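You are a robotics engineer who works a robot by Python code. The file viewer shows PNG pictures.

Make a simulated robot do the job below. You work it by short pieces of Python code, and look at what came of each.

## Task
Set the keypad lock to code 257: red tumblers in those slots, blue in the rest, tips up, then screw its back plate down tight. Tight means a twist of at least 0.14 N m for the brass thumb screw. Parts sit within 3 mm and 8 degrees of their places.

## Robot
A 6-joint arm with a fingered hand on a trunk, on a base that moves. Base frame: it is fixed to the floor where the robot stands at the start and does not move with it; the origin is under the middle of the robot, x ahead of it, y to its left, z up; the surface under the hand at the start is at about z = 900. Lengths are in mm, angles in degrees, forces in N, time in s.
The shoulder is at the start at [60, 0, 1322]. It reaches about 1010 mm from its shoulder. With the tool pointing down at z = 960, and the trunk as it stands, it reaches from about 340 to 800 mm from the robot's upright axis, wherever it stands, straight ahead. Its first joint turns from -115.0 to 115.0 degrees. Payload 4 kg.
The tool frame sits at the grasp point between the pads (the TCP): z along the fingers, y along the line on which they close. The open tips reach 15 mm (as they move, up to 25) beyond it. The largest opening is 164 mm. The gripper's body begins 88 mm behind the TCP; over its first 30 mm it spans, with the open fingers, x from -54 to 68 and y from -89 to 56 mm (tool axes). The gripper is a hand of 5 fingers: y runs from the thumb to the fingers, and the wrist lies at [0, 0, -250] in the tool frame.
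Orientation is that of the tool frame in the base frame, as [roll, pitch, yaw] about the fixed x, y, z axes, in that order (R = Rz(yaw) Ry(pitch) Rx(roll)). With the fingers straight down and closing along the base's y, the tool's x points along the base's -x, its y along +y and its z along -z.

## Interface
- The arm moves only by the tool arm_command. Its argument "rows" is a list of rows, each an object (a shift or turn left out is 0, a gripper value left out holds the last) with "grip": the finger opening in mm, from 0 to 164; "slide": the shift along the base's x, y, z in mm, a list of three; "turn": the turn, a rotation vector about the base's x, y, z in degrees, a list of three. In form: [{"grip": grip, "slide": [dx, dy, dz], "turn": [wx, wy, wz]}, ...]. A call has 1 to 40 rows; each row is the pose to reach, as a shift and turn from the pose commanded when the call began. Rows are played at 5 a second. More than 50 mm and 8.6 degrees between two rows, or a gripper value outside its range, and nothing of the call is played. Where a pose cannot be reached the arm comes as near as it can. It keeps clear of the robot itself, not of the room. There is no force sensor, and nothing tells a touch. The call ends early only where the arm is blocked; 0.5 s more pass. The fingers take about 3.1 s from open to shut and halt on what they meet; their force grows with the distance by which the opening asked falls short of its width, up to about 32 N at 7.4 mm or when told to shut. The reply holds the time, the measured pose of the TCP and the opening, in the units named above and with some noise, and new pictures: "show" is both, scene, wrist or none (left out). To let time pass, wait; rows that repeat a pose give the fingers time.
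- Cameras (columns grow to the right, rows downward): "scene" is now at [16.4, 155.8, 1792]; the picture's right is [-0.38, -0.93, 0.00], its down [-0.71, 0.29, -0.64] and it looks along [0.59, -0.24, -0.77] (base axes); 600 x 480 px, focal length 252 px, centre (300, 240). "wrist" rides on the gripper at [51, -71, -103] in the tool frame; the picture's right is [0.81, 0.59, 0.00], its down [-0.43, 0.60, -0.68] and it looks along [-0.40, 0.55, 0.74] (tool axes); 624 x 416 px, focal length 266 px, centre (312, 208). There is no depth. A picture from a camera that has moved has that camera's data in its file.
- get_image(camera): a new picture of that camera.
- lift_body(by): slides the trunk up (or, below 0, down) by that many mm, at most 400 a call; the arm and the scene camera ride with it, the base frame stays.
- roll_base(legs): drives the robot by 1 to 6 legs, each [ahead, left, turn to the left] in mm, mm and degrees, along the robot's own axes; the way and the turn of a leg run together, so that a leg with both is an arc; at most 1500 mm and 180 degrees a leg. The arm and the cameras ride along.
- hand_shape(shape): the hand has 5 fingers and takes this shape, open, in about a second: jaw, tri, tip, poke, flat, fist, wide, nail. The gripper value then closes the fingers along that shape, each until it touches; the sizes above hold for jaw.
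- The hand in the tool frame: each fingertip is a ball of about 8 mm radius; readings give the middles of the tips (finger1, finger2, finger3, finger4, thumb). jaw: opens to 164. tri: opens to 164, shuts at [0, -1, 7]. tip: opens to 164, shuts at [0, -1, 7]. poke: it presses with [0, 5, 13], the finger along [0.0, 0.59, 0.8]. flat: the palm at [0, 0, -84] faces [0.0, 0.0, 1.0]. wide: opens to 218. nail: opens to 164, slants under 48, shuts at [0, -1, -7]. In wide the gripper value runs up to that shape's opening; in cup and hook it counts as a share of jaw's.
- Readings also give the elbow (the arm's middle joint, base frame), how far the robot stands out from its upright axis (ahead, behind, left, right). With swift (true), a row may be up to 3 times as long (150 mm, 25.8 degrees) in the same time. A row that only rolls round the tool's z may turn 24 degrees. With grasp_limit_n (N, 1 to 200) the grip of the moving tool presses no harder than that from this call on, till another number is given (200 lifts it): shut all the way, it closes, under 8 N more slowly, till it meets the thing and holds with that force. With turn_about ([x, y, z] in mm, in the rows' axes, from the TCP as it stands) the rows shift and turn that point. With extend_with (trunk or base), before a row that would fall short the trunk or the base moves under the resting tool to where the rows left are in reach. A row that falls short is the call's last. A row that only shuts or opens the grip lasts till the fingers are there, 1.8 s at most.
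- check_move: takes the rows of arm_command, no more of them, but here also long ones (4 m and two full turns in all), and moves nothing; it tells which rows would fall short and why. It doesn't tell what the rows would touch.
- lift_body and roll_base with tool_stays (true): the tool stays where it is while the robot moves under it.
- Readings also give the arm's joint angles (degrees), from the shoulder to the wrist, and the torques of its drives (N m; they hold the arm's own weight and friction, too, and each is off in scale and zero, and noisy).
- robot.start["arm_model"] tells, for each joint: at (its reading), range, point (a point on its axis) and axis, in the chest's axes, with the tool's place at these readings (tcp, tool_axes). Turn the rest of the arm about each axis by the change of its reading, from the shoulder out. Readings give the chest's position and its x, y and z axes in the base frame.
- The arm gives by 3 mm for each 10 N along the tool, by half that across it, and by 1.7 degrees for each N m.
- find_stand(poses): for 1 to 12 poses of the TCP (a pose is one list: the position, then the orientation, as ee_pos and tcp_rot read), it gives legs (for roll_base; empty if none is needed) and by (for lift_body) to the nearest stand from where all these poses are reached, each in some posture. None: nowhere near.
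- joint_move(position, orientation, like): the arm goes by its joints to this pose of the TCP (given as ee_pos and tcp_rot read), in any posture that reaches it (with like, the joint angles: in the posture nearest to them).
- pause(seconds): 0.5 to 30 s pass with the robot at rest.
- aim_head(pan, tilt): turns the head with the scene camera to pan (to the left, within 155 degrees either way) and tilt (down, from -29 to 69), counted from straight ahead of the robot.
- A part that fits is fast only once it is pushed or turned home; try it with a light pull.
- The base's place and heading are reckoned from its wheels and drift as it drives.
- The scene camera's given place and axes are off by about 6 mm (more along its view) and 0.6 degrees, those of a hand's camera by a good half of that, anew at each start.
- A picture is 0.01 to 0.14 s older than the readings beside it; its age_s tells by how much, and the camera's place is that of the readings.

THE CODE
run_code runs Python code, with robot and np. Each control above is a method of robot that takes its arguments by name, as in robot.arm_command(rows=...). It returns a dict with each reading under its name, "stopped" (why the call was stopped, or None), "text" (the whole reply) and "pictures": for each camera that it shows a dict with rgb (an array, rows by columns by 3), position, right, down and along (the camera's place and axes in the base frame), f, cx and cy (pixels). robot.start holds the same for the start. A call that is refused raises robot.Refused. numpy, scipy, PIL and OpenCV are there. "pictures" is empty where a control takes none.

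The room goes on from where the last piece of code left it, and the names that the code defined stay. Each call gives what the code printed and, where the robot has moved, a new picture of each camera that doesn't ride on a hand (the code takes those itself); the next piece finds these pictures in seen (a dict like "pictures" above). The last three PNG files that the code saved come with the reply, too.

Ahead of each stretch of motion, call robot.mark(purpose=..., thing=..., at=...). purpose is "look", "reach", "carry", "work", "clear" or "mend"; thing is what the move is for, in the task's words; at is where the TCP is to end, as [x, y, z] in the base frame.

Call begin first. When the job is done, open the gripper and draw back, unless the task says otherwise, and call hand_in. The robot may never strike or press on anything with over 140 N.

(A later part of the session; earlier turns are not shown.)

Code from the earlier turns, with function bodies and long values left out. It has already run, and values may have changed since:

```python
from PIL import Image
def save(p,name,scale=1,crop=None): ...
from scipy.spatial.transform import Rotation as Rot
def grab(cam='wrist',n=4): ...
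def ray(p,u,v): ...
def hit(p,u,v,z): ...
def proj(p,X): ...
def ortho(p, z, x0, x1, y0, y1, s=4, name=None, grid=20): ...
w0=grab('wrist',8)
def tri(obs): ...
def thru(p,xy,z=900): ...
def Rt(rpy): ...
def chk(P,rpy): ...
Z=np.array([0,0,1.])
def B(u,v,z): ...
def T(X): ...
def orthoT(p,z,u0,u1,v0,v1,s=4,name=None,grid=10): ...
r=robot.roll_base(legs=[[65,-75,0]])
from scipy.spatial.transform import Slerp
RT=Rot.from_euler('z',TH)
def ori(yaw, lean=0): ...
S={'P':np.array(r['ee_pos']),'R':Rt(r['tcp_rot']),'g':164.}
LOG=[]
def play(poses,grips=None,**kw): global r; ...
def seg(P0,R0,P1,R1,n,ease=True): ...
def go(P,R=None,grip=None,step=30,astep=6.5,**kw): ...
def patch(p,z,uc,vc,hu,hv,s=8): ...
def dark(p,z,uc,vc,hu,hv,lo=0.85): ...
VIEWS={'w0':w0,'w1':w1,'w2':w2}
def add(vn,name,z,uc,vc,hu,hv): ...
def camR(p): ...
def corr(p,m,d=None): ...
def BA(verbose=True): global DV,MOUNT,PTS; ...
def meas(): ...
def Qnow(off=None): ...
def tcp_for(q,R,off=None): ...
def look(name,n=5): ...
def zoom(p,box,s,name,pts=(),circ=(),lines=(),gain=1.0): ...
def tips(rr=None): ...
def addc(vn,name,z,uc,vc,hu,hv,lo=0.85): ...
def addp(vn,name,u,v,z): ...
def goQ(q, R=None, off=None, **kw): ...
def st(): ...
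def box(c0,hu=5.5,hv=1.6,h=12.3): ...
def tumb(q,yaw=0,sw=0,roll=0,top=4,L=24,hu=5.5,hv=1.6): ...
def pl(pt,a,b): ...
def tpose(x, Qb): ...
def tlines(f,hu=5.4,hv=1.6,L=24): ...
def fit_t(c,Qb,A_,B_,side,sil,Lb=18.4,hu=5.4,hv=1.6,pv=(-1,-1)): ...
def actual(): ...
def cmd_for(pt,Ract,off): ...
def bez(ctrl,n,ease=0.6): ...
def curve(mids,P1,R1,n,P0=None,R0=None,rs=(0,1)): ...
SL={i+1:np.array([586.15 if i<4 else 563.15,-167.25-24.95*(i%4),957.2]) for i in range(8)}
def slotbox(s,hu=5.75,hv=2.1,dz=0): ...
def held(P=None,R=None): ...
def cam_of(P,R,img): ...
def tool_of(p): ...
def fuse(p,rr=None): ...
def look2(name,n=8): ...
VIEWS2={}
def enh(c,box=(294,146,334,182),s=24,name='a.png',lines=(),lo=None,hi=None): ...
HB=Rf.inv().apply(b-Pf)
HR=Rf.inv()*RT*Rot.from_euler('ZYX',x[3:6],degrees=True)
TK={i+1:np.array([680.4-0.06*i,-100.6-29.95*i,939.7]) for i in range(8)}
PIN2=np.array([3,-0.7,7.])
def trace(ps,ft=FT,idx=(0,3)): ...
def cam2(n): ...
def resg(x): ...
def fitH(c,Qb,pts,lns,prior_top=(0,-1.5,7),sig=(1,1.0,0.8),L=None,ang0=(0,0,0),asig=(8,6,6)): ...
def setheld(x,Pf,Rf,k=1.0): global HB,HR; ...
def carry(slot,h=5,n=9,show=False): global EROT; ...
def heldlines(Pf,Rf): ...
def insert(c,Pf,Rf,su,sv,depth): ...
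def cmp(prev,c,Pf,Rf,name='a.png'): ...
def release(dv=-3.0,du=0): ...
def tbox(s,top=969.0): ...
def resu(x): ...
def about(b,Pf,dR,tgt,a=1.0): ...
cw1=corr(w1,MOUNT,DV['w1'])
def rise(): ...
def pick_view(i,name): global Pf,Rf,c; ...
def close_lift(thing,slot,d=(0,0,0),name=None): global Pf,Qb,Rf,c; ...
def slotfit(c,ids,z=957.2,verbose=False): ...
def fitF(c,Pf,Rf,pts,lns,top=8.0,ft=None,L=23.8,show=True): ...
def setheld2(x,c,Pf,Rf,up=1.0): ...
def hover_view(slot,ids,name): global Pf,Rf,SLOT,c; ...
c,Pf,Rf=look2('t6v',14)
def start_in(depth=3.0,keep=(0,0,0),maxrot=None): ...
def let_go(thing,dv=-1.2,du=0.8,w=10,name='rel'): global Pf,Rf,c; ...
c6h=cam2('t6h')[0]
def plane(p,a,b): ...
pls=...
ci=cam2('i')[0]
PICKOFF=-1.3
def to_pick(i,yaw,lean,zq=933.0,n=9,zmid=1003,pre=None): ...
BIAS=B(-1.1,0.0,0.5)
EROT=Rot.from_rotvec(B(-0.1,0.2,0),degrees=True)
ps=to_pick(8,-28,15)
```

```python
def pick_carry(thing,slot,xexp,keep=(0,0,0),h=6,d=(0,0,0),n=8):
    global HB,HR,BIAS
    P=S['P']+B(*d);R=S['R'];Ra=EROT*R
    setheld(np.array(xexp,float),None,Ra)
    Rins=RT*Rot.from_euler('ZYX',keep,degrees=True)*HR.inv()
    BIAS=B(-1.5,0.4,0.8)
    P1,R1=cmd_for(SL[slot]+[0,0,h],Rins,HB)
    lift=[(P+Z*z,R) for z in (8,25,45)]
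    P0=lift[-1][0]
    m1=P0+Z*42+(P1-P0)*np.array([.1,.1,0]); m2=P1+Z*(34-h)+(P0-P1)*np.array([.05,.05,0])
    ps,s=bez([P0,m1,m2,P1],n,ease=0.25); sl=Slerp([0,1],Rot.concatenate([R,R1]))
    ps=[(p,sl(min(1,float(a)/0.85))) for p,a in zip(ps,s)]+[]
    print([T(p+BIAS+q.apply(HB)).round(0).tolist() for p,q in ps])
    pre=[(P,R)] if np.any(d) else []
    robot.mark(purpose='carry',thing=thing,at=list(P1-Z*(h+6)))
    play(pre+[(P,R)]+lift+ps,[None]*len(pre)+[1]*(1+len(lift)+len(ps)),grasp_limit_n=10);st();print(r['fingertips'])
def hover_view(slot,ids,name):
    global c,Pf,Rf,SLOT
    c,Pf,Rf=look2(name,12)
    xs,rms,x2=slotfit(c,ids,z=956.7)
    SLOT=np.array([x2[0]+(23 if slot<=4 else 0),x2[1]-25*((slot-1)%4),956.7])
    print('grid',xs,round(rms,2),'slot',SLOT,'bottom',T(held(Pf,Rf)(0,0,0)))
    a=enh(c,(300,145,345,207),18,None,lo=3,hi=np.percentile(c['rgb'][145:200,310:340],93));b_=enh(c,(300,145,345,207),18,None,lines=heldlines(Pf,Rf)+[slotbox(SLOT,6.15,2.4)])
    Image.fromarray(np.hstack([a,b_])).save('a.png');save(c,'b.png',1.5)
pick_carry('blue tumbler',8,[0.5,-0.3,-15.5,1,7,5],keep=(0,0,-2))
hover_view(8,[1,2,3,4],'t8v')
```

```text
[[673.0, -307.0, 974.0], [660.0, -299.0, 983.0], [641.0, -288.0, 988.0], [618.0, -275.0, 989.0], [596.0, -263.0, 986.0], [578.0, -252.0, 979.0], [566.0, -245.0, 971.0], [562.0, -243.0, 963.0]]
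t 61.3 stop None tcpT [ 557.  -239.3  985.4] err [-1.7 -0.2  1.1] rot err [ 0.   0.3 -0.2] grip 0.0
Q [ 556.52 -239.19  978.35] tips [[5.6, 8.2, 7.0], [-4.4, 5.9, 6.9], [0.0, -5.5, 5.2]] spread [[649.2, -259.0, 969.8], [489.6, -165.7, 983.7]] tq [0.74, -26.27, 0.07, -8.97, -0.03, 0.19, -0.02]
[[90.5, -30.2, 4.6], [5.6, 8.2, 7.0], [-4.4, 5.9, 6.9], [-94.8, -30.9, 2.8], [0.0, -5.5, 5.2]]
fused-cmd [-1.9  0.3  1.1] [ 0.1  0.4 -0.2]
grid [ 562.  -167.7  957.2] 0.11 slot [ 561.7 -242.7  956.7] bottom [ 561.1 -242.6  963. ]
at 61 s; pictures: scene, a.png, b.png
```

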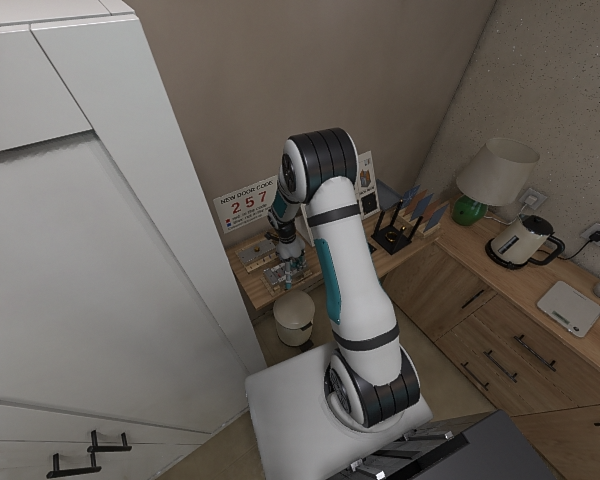

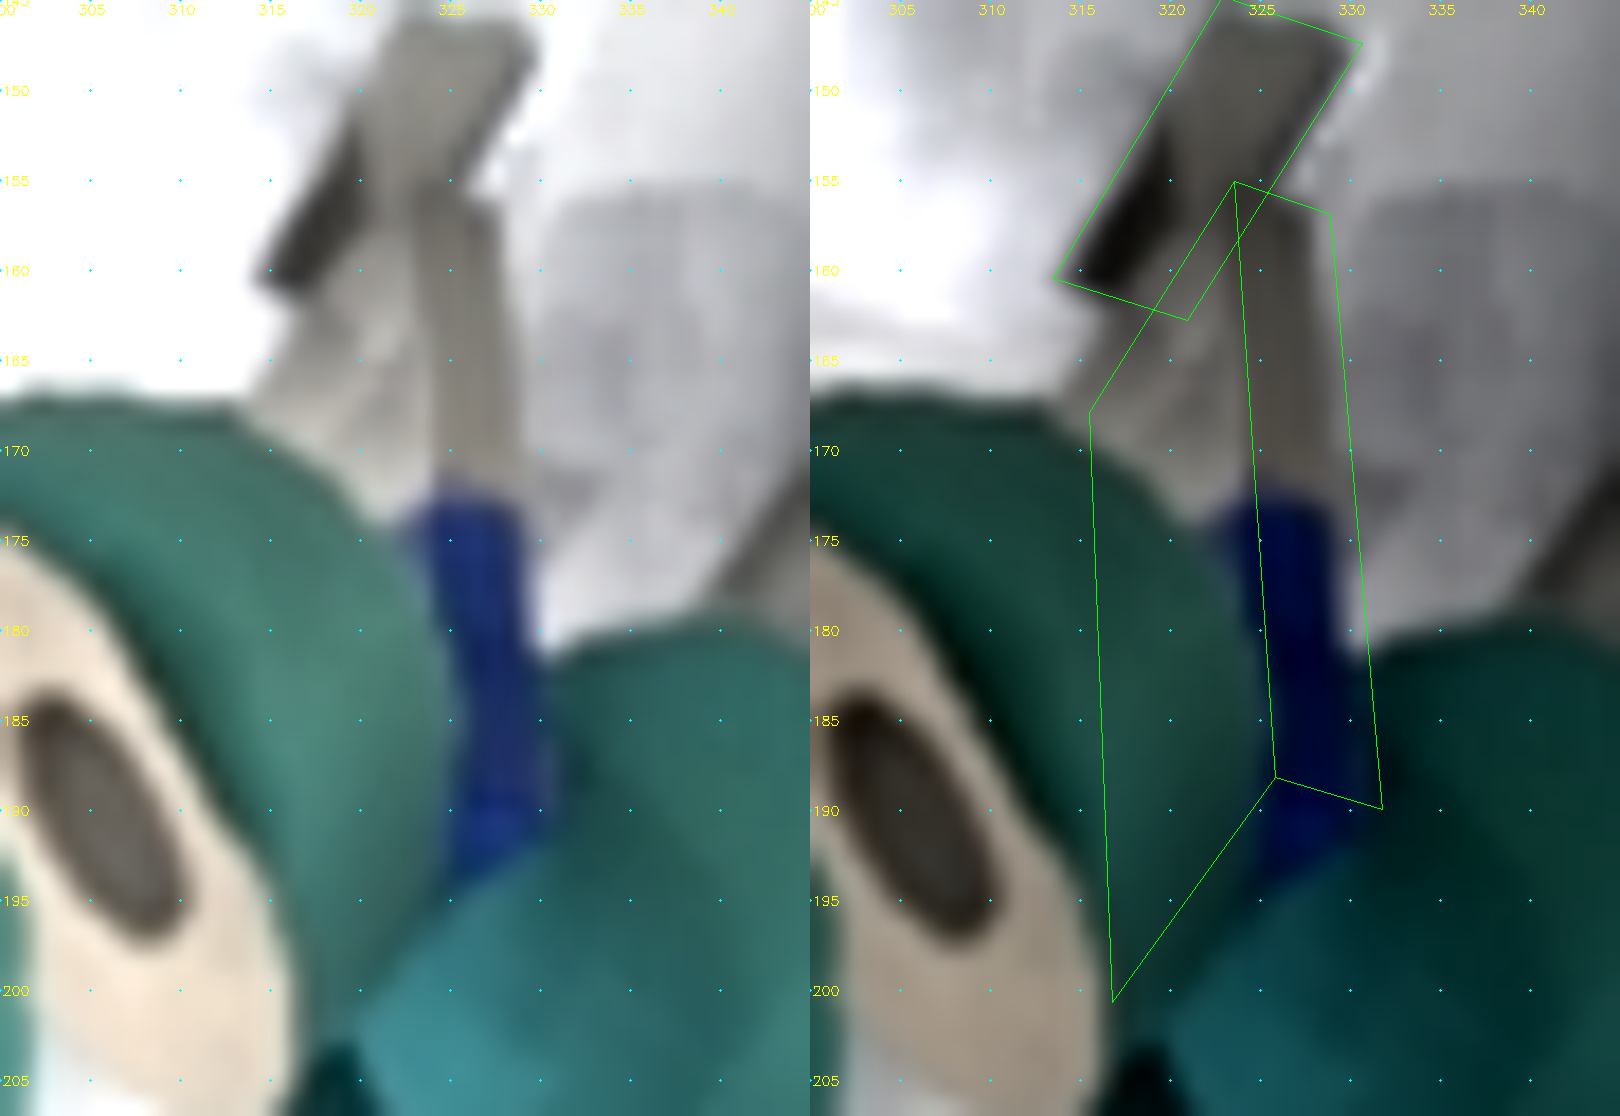

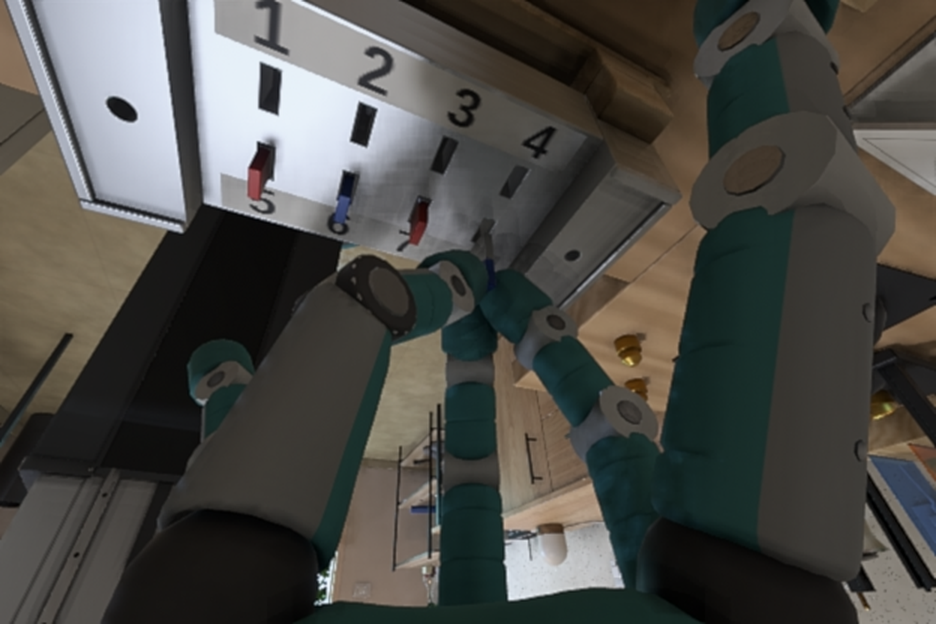

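```python
x=fitF(c,Pf,Rf,[((1,1,'b'),(322.7,154.7),.5),((1,-1,'b'),(327.9,156.4),.4),((1,1,'m'),(324.1,171.2),.5),((1,-1,'m'),(329.2,173),.5),((1,-1,'t'),(331,190),.8)],
   [((1,1,'b'),(-1,1,'b'),(315.3,165),.5)],top=8.3)
setheld2(x,c,Pf,Rf,0.6);print(T(held(Pf,Rf)(0,0,0)),SLOT)
```

```text
fit [  1.8  -1.7 -16.2  -2.2  -1.1  -0.6] sd [0.5 0.3 0.6 2.  1.  0.9] res [-0.1 -0.3 -0.1  0.1 -0.3  0.1  0.4  0.2 -0.  -0.2 -0.2 -0.2 -0.  -0.4
 -0.3 -0.2 -0.1] reff 5.9
[ 561.  -242.   962.6] [ 561.7 -242.7  956.7]
at 61 s; pictures: a.png
```

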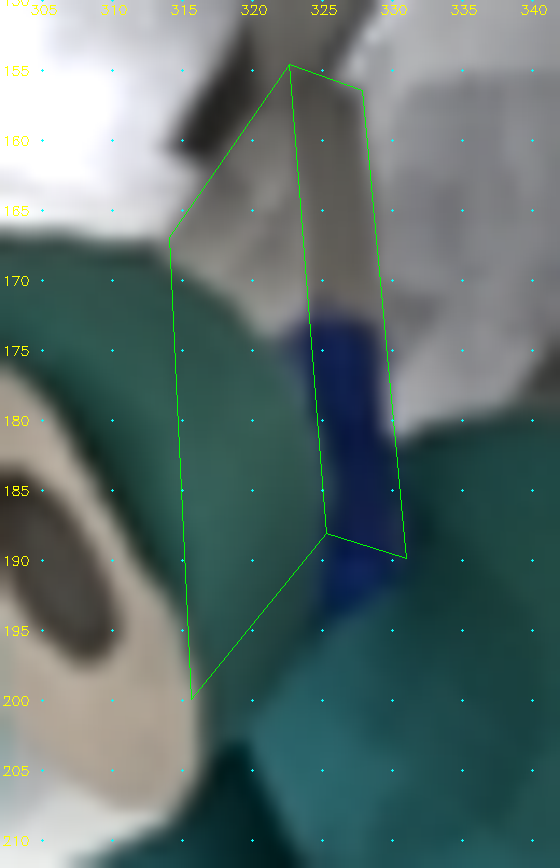

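```python
def go_in(depth=3.5,rot=None):
    b=held(Pf,Rf)(0,0,0);d=b-c['position'];dh=d*np.array([1,1,0])/abs(d[2])
    dR=Rot.identity() if rot is None else RT*Rot.from_euler('ZYX',rot,degrees=True)*RT.inv()
    tgt=B(*SLOT);ps=[about(b,Pf,dR,tgt+Z*1.8-dh*0.7),about(b,Pf,dR,tgt-Z*0.6+dh*0.3)]
    for z in np.linspace(0.6,depth,int(np.ceil((depth-0.6)/4))+1)[1:]: ps.append(about(b,Pf,dR,tgt-Z*z+dh*0.2))
    play(ps);st();print(r['fingertips'])
go_in(4.0,rot=(1.5,0,0))
hover_view(8,[1,2,3,4],'t8i')
```

```text
t 62.3 stop None tcpT [ 558.9 -240.1  974.8] err [-0.3 -0.   0.4] rot err [ 0.1  0.2 -0.2] grip 0.5
Q [ 558.39 -240.01  967.75] tips [[5.6, 8.2, 7.0], [-6.0, 6.4, 7.3], [0.0, -5.5, 5.2]] spread [[651.5, -257.4, 959.3], [489.6, -168.3, 973.2]] tq [0.67, -25.08, 0.12, -8.26, -0.23, 0.32, 0.09]
[[90.5, -30.2, 4.6], [5.6, 8.2, 7.0], [-6.0, 6.4, 7.3], [-94.8, -30.9, 2.8], [0.0, -5.5, 5.2]]
fused-cmd [-0.6  0.4  0.3] [ 0.1  0.4 -0.2]
grid [ 562.9 -167.7  955.9] 0.08 slot [ 563.3 -242.7  956.7] bottom [ 562.8 -242.6  951.9]
at 62 s; pictures: scene, a.png, b.png
```

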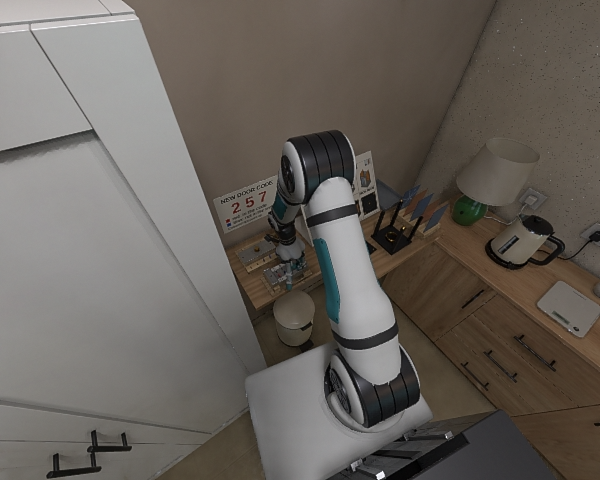

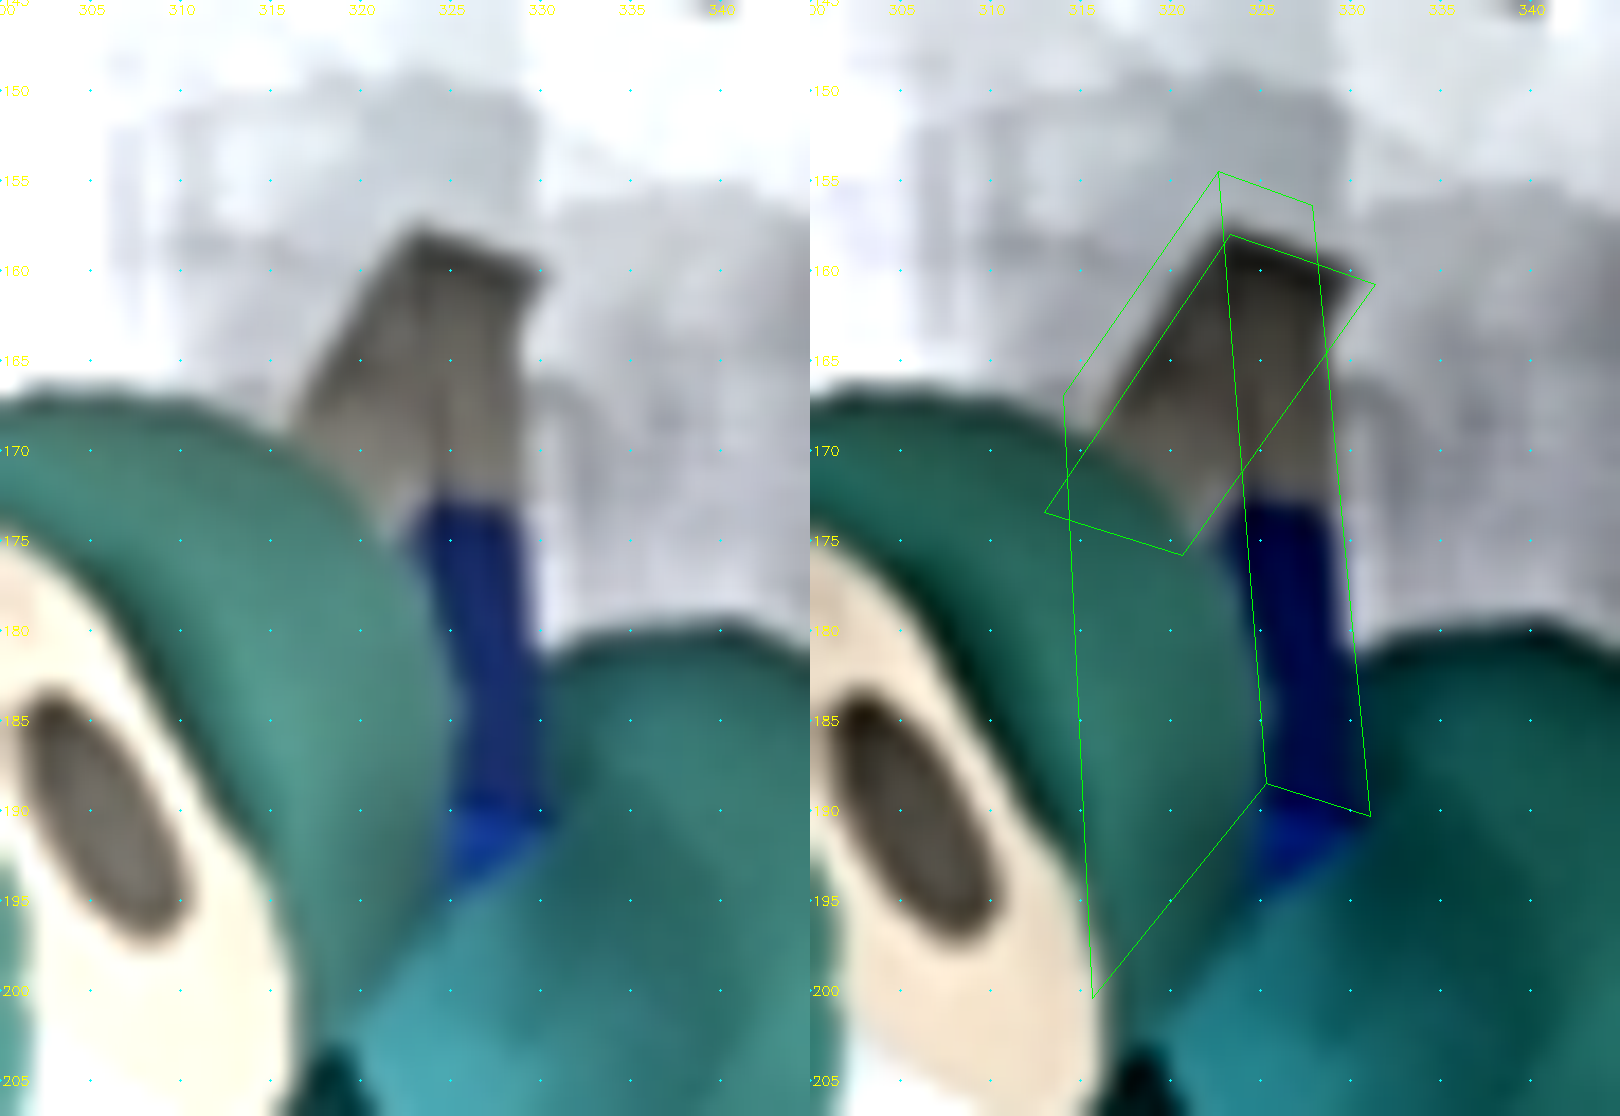

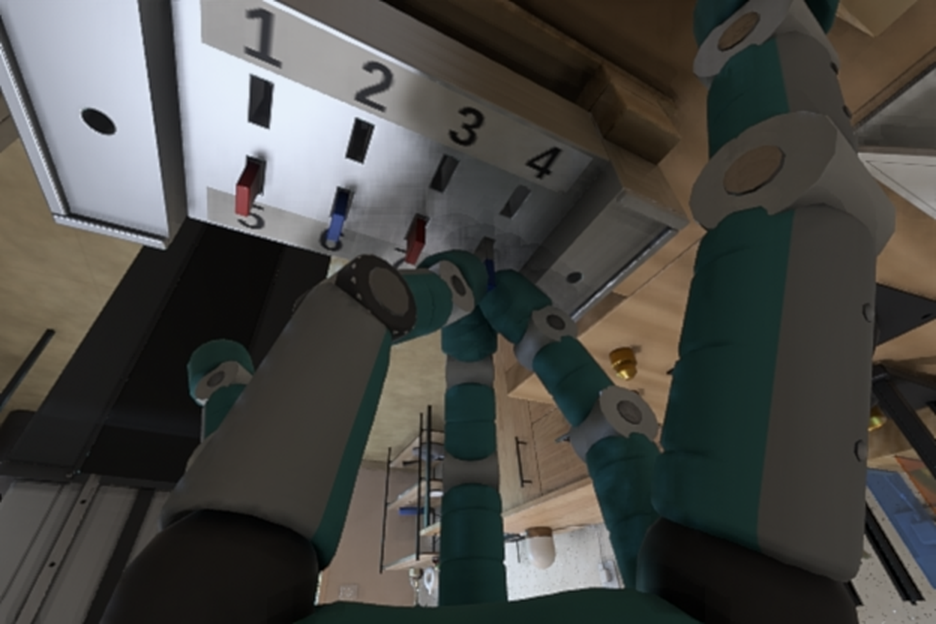

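```python
def finish(thing,dz=3.0,dv=-1.2,du=0.5,w=9.5,lat=(0,0),name='rel'):
    global c,Pf,Rf
    prev=c['rgb'];R=S['R']
    if dz: play([(S['P']+B(lat[0],lat[1],-dz),R)]);st()
    robot.mark(purpose='clear',thing=thing,at=list(S['P']+Z*27))
    P=S['P'].copy()
    play([(P+B(du*0.3,dv*0.3,0.3),R),(P+B(du,dv,2),R)],[w,w]);st();print(r['fingertips'])
    c,Pf,Rf=look2(name,5);cmp(prev,c,Pf,Rf)
finish('blue tumbler',2.6,dv=-0.6,w=9)
```

```text
t 62.9 stop None tcpT [ 557.4 -240.   972.5] err [-1.9  0.   0.7] rot err [ 0.   0.5 -0.3] grip 0.5
Q [ 556.83 -239.99  965.45] tips [[5.6, 8.2, 7.0], [-6.0, 6.4, 7.3], [0.0, -5.5, 5.2]] spread [[649.9, -257.5, 956.5], [488.2, -168.2, 971.1]] tq [0.69, -26.27, 0.14, -9.12, -0.18, 0.21, 0.11]
t 64.6 stop None tcpT [ 556.8 -239.6  973.8] err [-2.9  1.   0. ] rot err [ 0.   0.5 -0.3] grip 9.1
Q [ 556.3  -239.57  966.75] tips [[6.9, 10.6, 7.3], [-8.3, 10.6, 6.2], [0.2, -11.2, 6.4]] spread [[668.4, -260.1, 966.5], [480.6, -157.7, 979.8]] tq [0.75, -25.32, 0.07, -8.91, -0.13, 0.26, 0.02]
[[108.0, -34.9, -6.3], [6.9, 10.6, 7.3], [-8.3, 10.6, 6.2], [-106.3, -35.2, -4.6], [0.2, -11.2, 6.4]]
fused-cmd [-2.5  1.3  1.1] [ 0.   0.5 -0.3]
at 65 s; pictures: scene, a.png
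```

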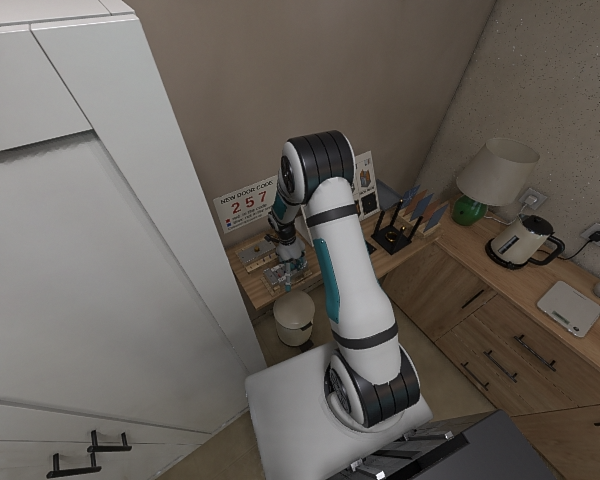

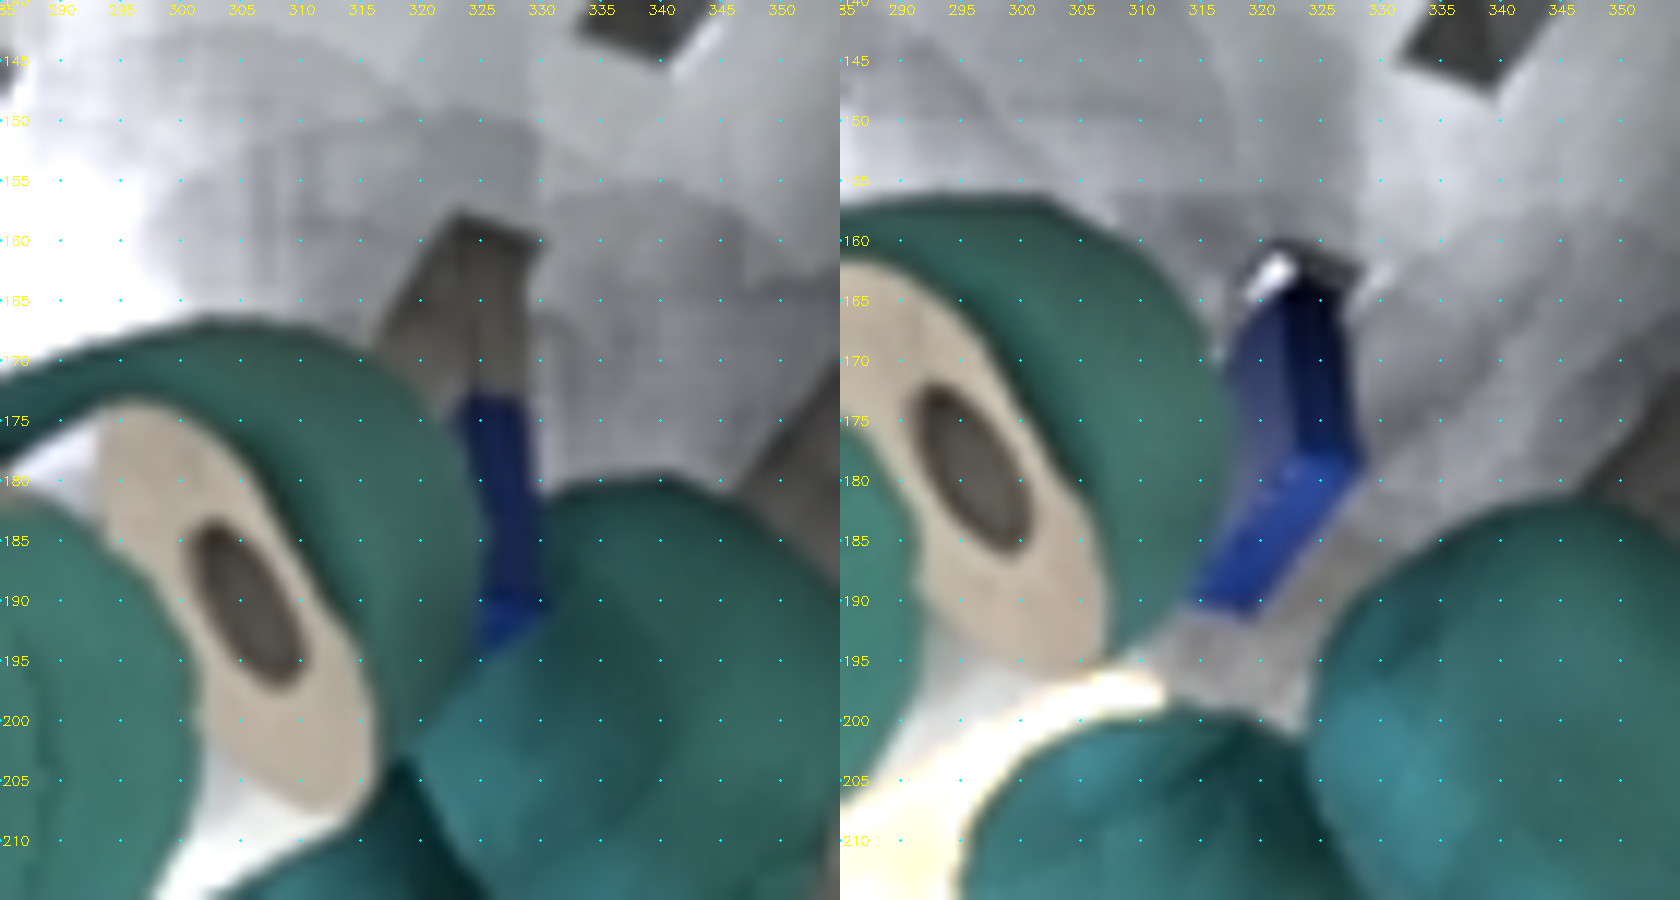

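```python
BIAS=B(-1.2,0.4,0.2);EROT=Rot.from_rotvec(B(-0.1,0.25,-0.05),degrees=True)
ps=to_pick(5,-16,14.5,zq=933.0);trace(ps[-7:])
robot.mark(purpose='reach',thing='blue tumbler',at=list(ps[-1][0]))
play(ps,[9,9]+[14]*(len(ps)-2));st()
pick_view(5,'t5')
```

```text
[ 654.9 -224.9  988.3] [[771.0, -225.0, 980.0], [566.0, -157.0, 1020.0]]
[ 668.1 -222.5  980. ] [[784.0, -220.0, 970.0], [578.0, -158.0, 1015.0]]
[ 676.2 -221.   969.3] [[792.0, -217.0, 958.0], [586.0, -158.0, 1006.0]]
[ 678.8 -220.6  957. ] [[795.0, -216.0, 946.0], [588.0, -157.0, 994.0]]
[ 678.8 -220.6  946. ] [[795.0, -216.0, 935.0], [588.0, -157.0, 983.0]]
[ 678.8 -220.6  938. ] [[795.0, -216.0, 927.0], [588.0, -157.0, 975.0]]
[ 678.8 -220.6  933. ] [[795.0, -216.0, 922.0], [588.0, -157.0, 970.0]]
t 68.1 stop None tcpT [ 678.1 -219.7  940.5] err [-0.7  1.2  0.2] rot err [ 0.   0.1 -0.1] grip 15.0
Q [ 676.6  -218.71  933.65] tips [[8.7, 13.0, 6.0], [-9.0, 12.5, 5.4], [-0.2, -15.5, 5.8]] spread [[794.4, -215.9, 921.6], [589.9, -157.2, 967.2]] tq [0.47, -33.39, 0.1, -10.93, 0.11, 0.36, 0.05]
fused-cmd [-1.7  1.3  0.6] [-0.   0.1 -0.1]
pinch [ 678.3 -219.7  933.4]
at 68 s; pictures: scene, a.png, b.png
```

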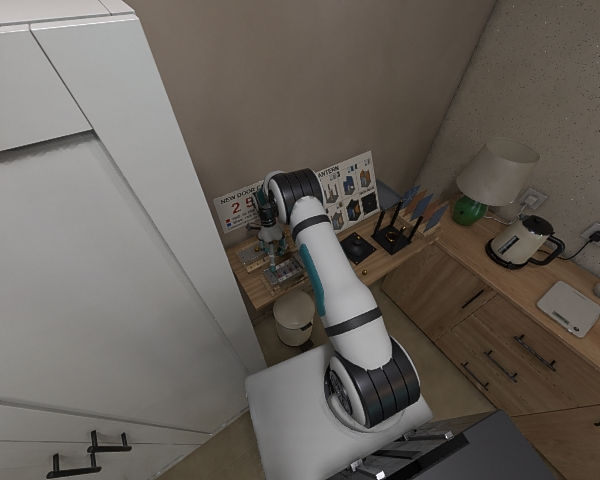

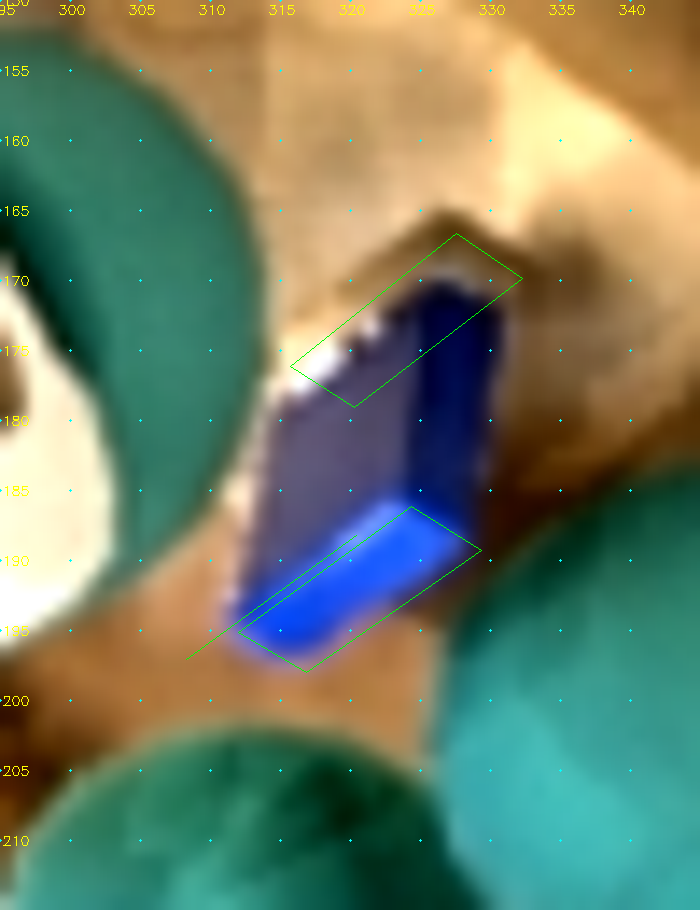

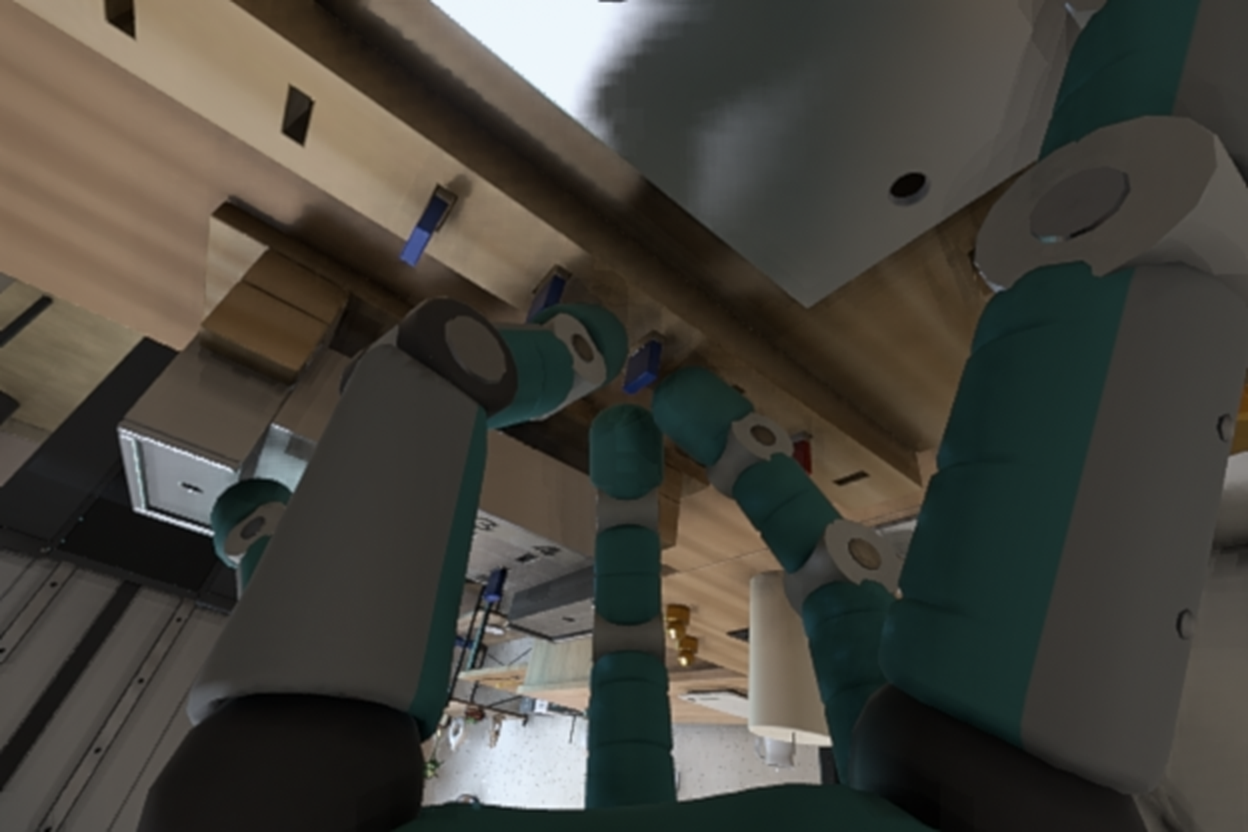

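```python
print(r['fingertips'])
q=robot.check_move(rows=[{'slide':[0,0,0]}]);print(q['text'])
p=grab('wrist',3)
a=zoom(p,(440,0,624,200),4,None);b_=zoom(VIEWS2['t8'],(440,0,624,200),4,None)
Image.fromarray(np.hstack([a,b_])).save('a.png')
orthoT(c,924.8,705,800,-250,-150,8,'b.png');
```

```text
[[111.8, -36.1, -10.5], [8.7, 13.0, 6.0], [-9.0, 12.5, 5.4], [-105.7, -34.7, -3.9], [-0.2, -15.5, 5.8]]
every row is in reach
fingertips at the last pose, as now bent (base frame): [[822.0, -42.0, 921.0], [715.0, -84.0, 934.0], [698.0, -82.0, 938.0], [610.0, -29.0, 968.0], [708.0, -56.0, 934.0]]
at 68 s; pictures: scene, a.png, b.png
```

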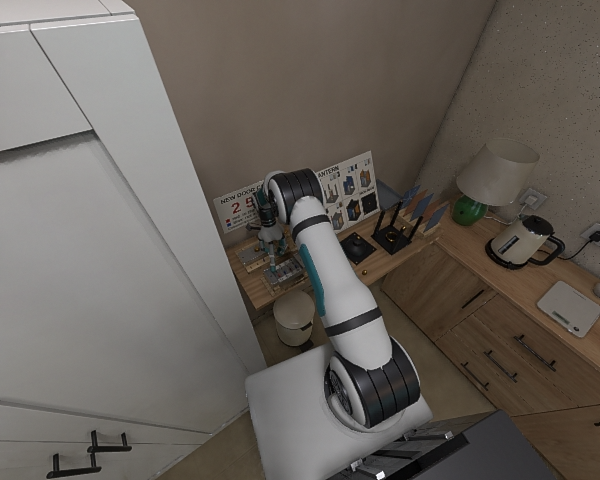

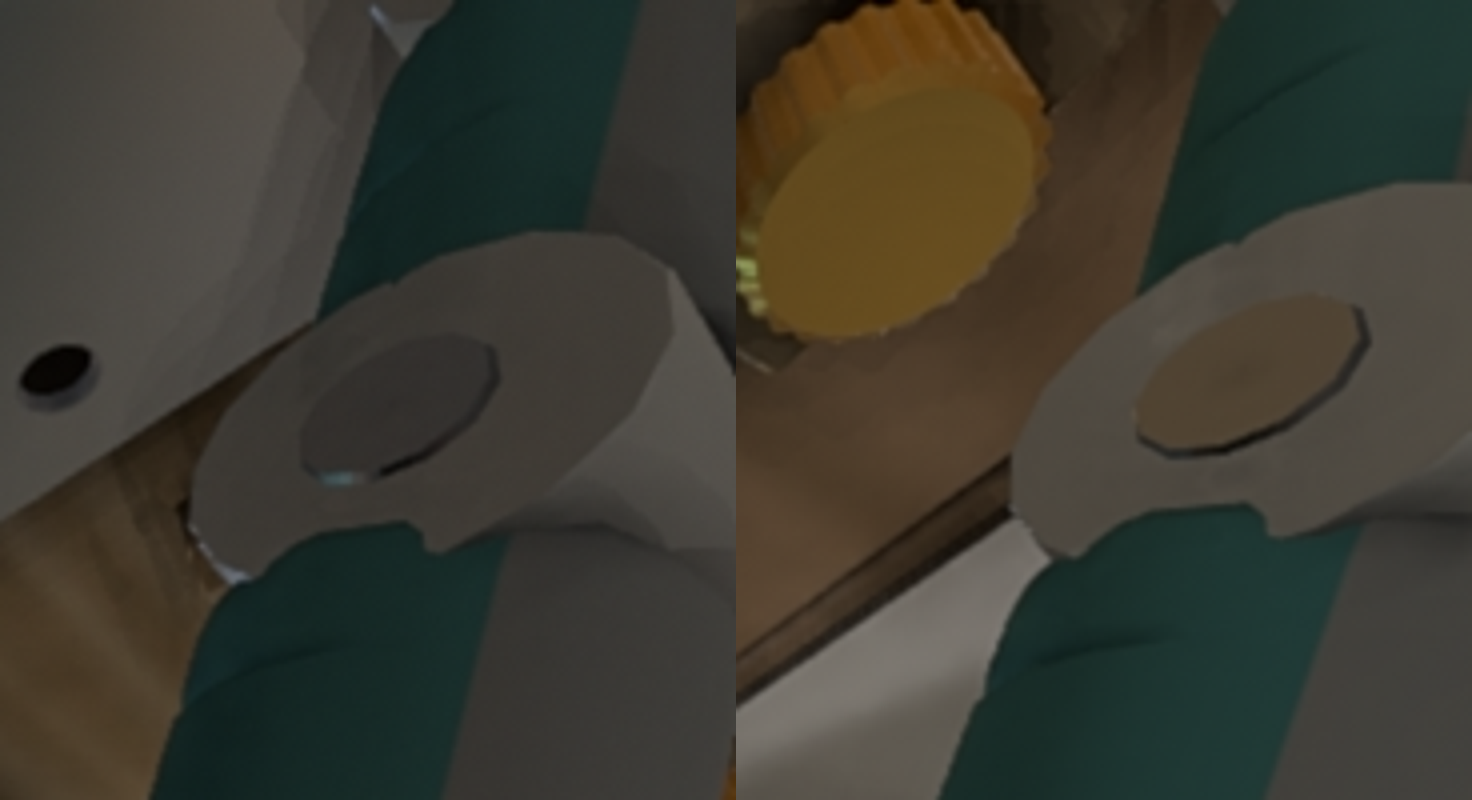

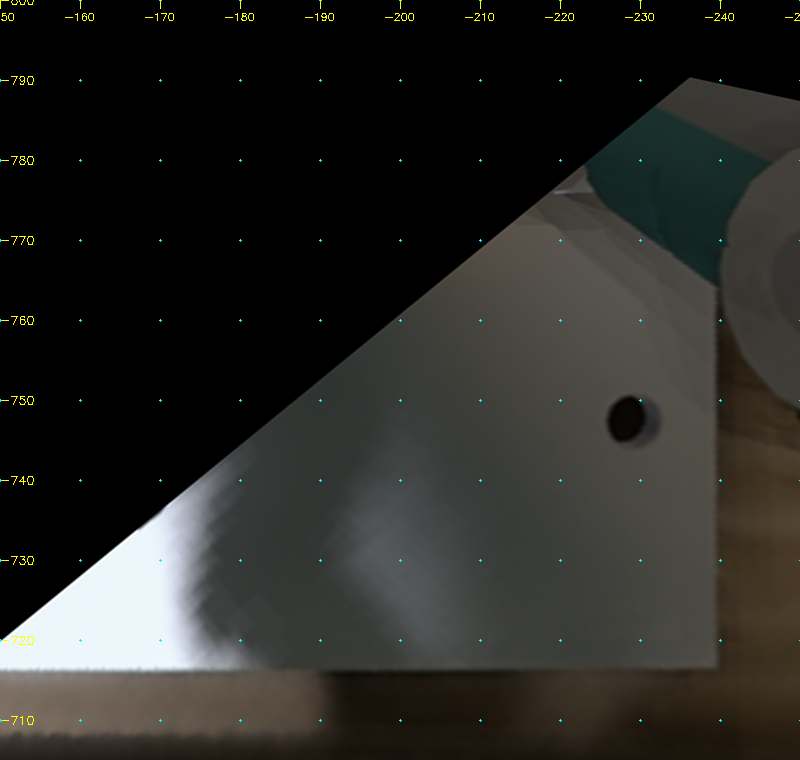

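```python
H8=(HB.copy(),HR)
def pick_carry(thing,slot,H,keep=(0,0,0),h=6,d=(0,0,0),n=8):
    global HB,HR,BIAS,EROT
    P=S['P']+B(*d);R=S['R']
    HB,HR=H[0].copy(),H[1]
    Rins=RT*Rot.from_euler('ZYX',keep,degrees=True)*HR.inv()
    BIAS=B(-1.6,0.4,0.8);EROT=Rot.from_rotvec(B(0,0.35,-0.15),degrees=True)
    P1,R1=cmd_for(SL[slot]+[0.4,0,h],Rins,HB)
    lift=[(P+Z*z,R) for z in (9,27,47)]
    P0=lift[-1][0]
    m1=P0+Z*42+(P1-P0)*np.array([.1,.1,0]); m2=P1+Z*(34-h)+(P0-P1)*np.array([.05,.05,0])
    ps,s=bez([P0,m1,m2,P1],n,ease=0.25); sl=Slerp([0,1],Rot.concatenate([R,R1]))
    ps=[(p,sl(min(1,float(a)/0.85))) for p,a in zip(ps,s)]
    print([T(p+BIAS+q.apply(HB)).round(0).tolist() for p,q in ps],T(P1+R1.apply([90,-29,4.5])))
    pre=[(P,R)] if np.any(d) else []
    robot.mark(purpose='carry',thing=thing,at=list(P1-Z*(h+6)))
    play(pre+[(P,R)]+lift+ps,[None]*len(pre)+[1]*(1+len(lift)+len(ps)),grasp_limit_n=10);st();print(r['fingertips'])
pick_carry('blue tumbler',4,H8,keep=(0,-2,-2),n=7)
hover_view(4,[1,2,3],'t5v')
```

```text
[[673.0, -221.0, 978.0], [660.0, -224.0, 987.0], [641.0, -229.0, 990.0], [620.0, -234.0, 988.0], [602.0, -239.0, 982.0], [590.0, -242.0, 972.0], [585.0, -243.0, 963.0]] [ 674.1 -256.5  971.5]
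t 71.2 stop None tcpT [ 579.3 -238.5  984.7] err [-2.6  0.9  0.2] rot err [0.1 0.6 0. ] grip 0.0
Q [ 578.86 -238.6   977.64] tips [[6.7, 7.3, 8.1], [-5.7, 5.0, 6.9], [0.4, -6.1, 5.5]] spread [[670.5, -254.8, 970.6], [512.2, -172.2, 978.4]] tq [0.81, -27.0, 0.12, -9.03, -0.19, 0.19, -0.02]
[[88.9, -29.3, 4.6], [6.7, 7.3, 8.1], [-5.7, 5.0, 6.9], [-89.8, -29.0, 5.3], [0.4, -6.1, 5.5]]
fused-cmd [-2.3  0.8  1. ] [ 0.   0.6 -0.1]
grid [ 561.7 -167.1  956.8] 0.07 slot [ 584.6 -242.1  956.7] bottom [ 584.2 -242.1  962.8]
at 71 s; pictures: scene, a.png, b.png
```

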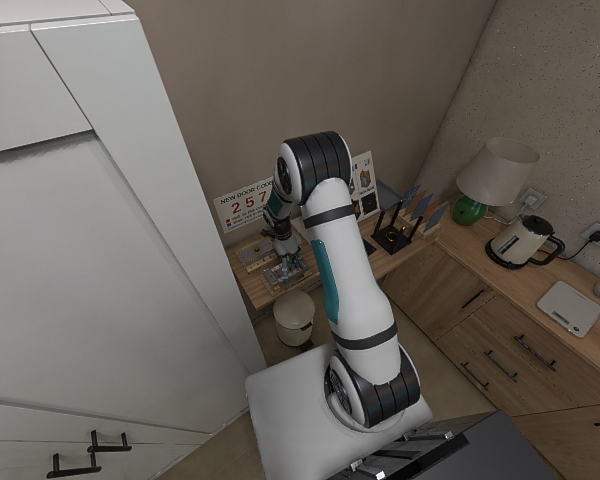

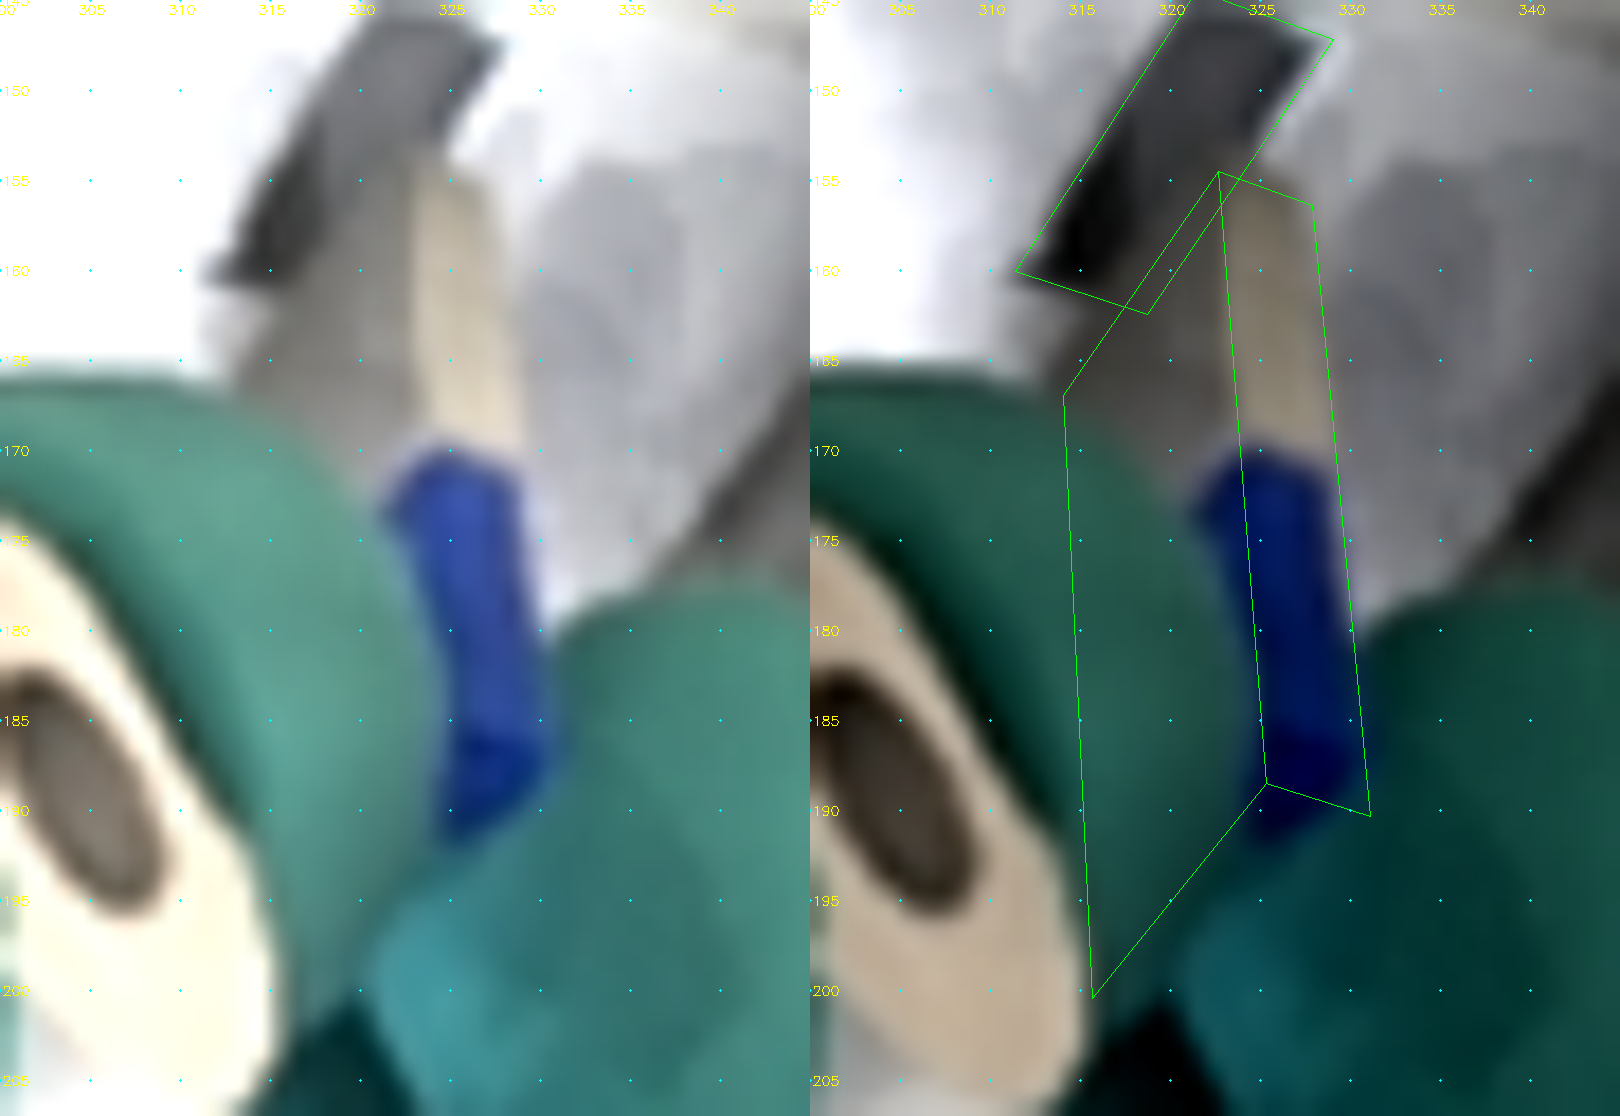

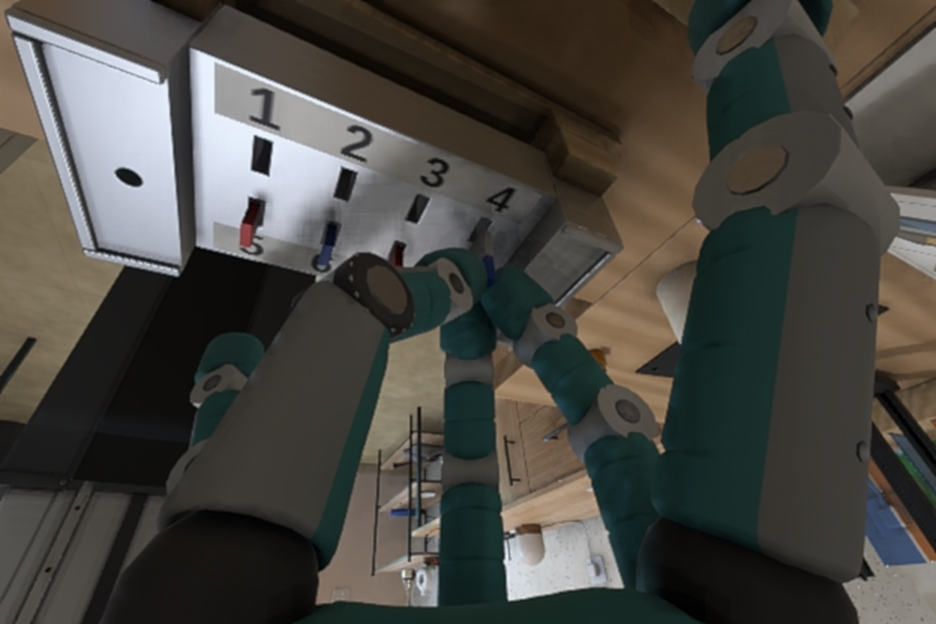

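```python
x=fitF(c,Pf,Rf,[((1,1,'b'),(322.3,152.8),.6),((1,-1,'b'),(327.4,154.9),.5),((1,1,'m'),(323.8,168.9),.5),((1,-1,'m'),(329.0,171),.5),((1,-1,'t'),(331,187.3),.6),((1,1,'t'),(325.2,185.3),.8)],
   [((1,1,'b'),(-1,1,'b'),(313.3,164.5),.7)],top=7.3)
setheld2(x,c,Pf,Rf,0.6);print(T(held(Pf,Rf)(0,0,0)),SLOT)
if np.all(np.abs(x[3:])<6):
    go_in(4.5,rot=(-0.6*x[3],0,0)); hover_view(4,[1,2,3],'t5i')
```

```text
fit [  1.6  -2.  -17.9  -2.8  -1.   -1.7] sd [0.5 0.4 0.6 2.3 0.9 0.8] res [ 0.  -0.  -0.2 -0.1  0.   0.2  0.1  0.1 -0.3 -0.   0.2  0.  -0.2 -0.
 -0.6 -1.  -0.4 -0.2 -0.2] reff 5.9
[ 583.8 -242.1  961. ] [ 584.6 -242.1  956.7]
t 72.3 stop None tcpT [ 581.3 -239.3  976.4] err [-1.3  0.3  0.7] rot err [-0.1  0.3 -0.2] grip 0.3
Q [ 580.86 -239.46  969.34] tips [[6.7, 7.3, 8.1], [-5.7, 5.0, 6.9], [-0.4, -5.4, 5.0]] spread [[672.9, -253.3, 962.8], [512.5, -174.8, 969.6]] tq [0.52, -27.17, 0.13, -9.25, -0.19, 0.16, 0.11]
[[88.9, -29.3, 4.6], [6.7, 7.3, 8.1], [-5.7, 5.0, 6.9], [-89.8, -29.0, 5.3], [-0.4, -5.4, 5.0]]
fused-cmd [-1.4  0.7  0.8] [-0.1  0.3 -0.2]
grid [ 562.3 -167.2  956.9] 0.06 slot [ 585.1 -242.2  956.7] bottom [ 585.5 -242.3  952.1]
at 72 s; pictures: scene, a.png, b.png
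```

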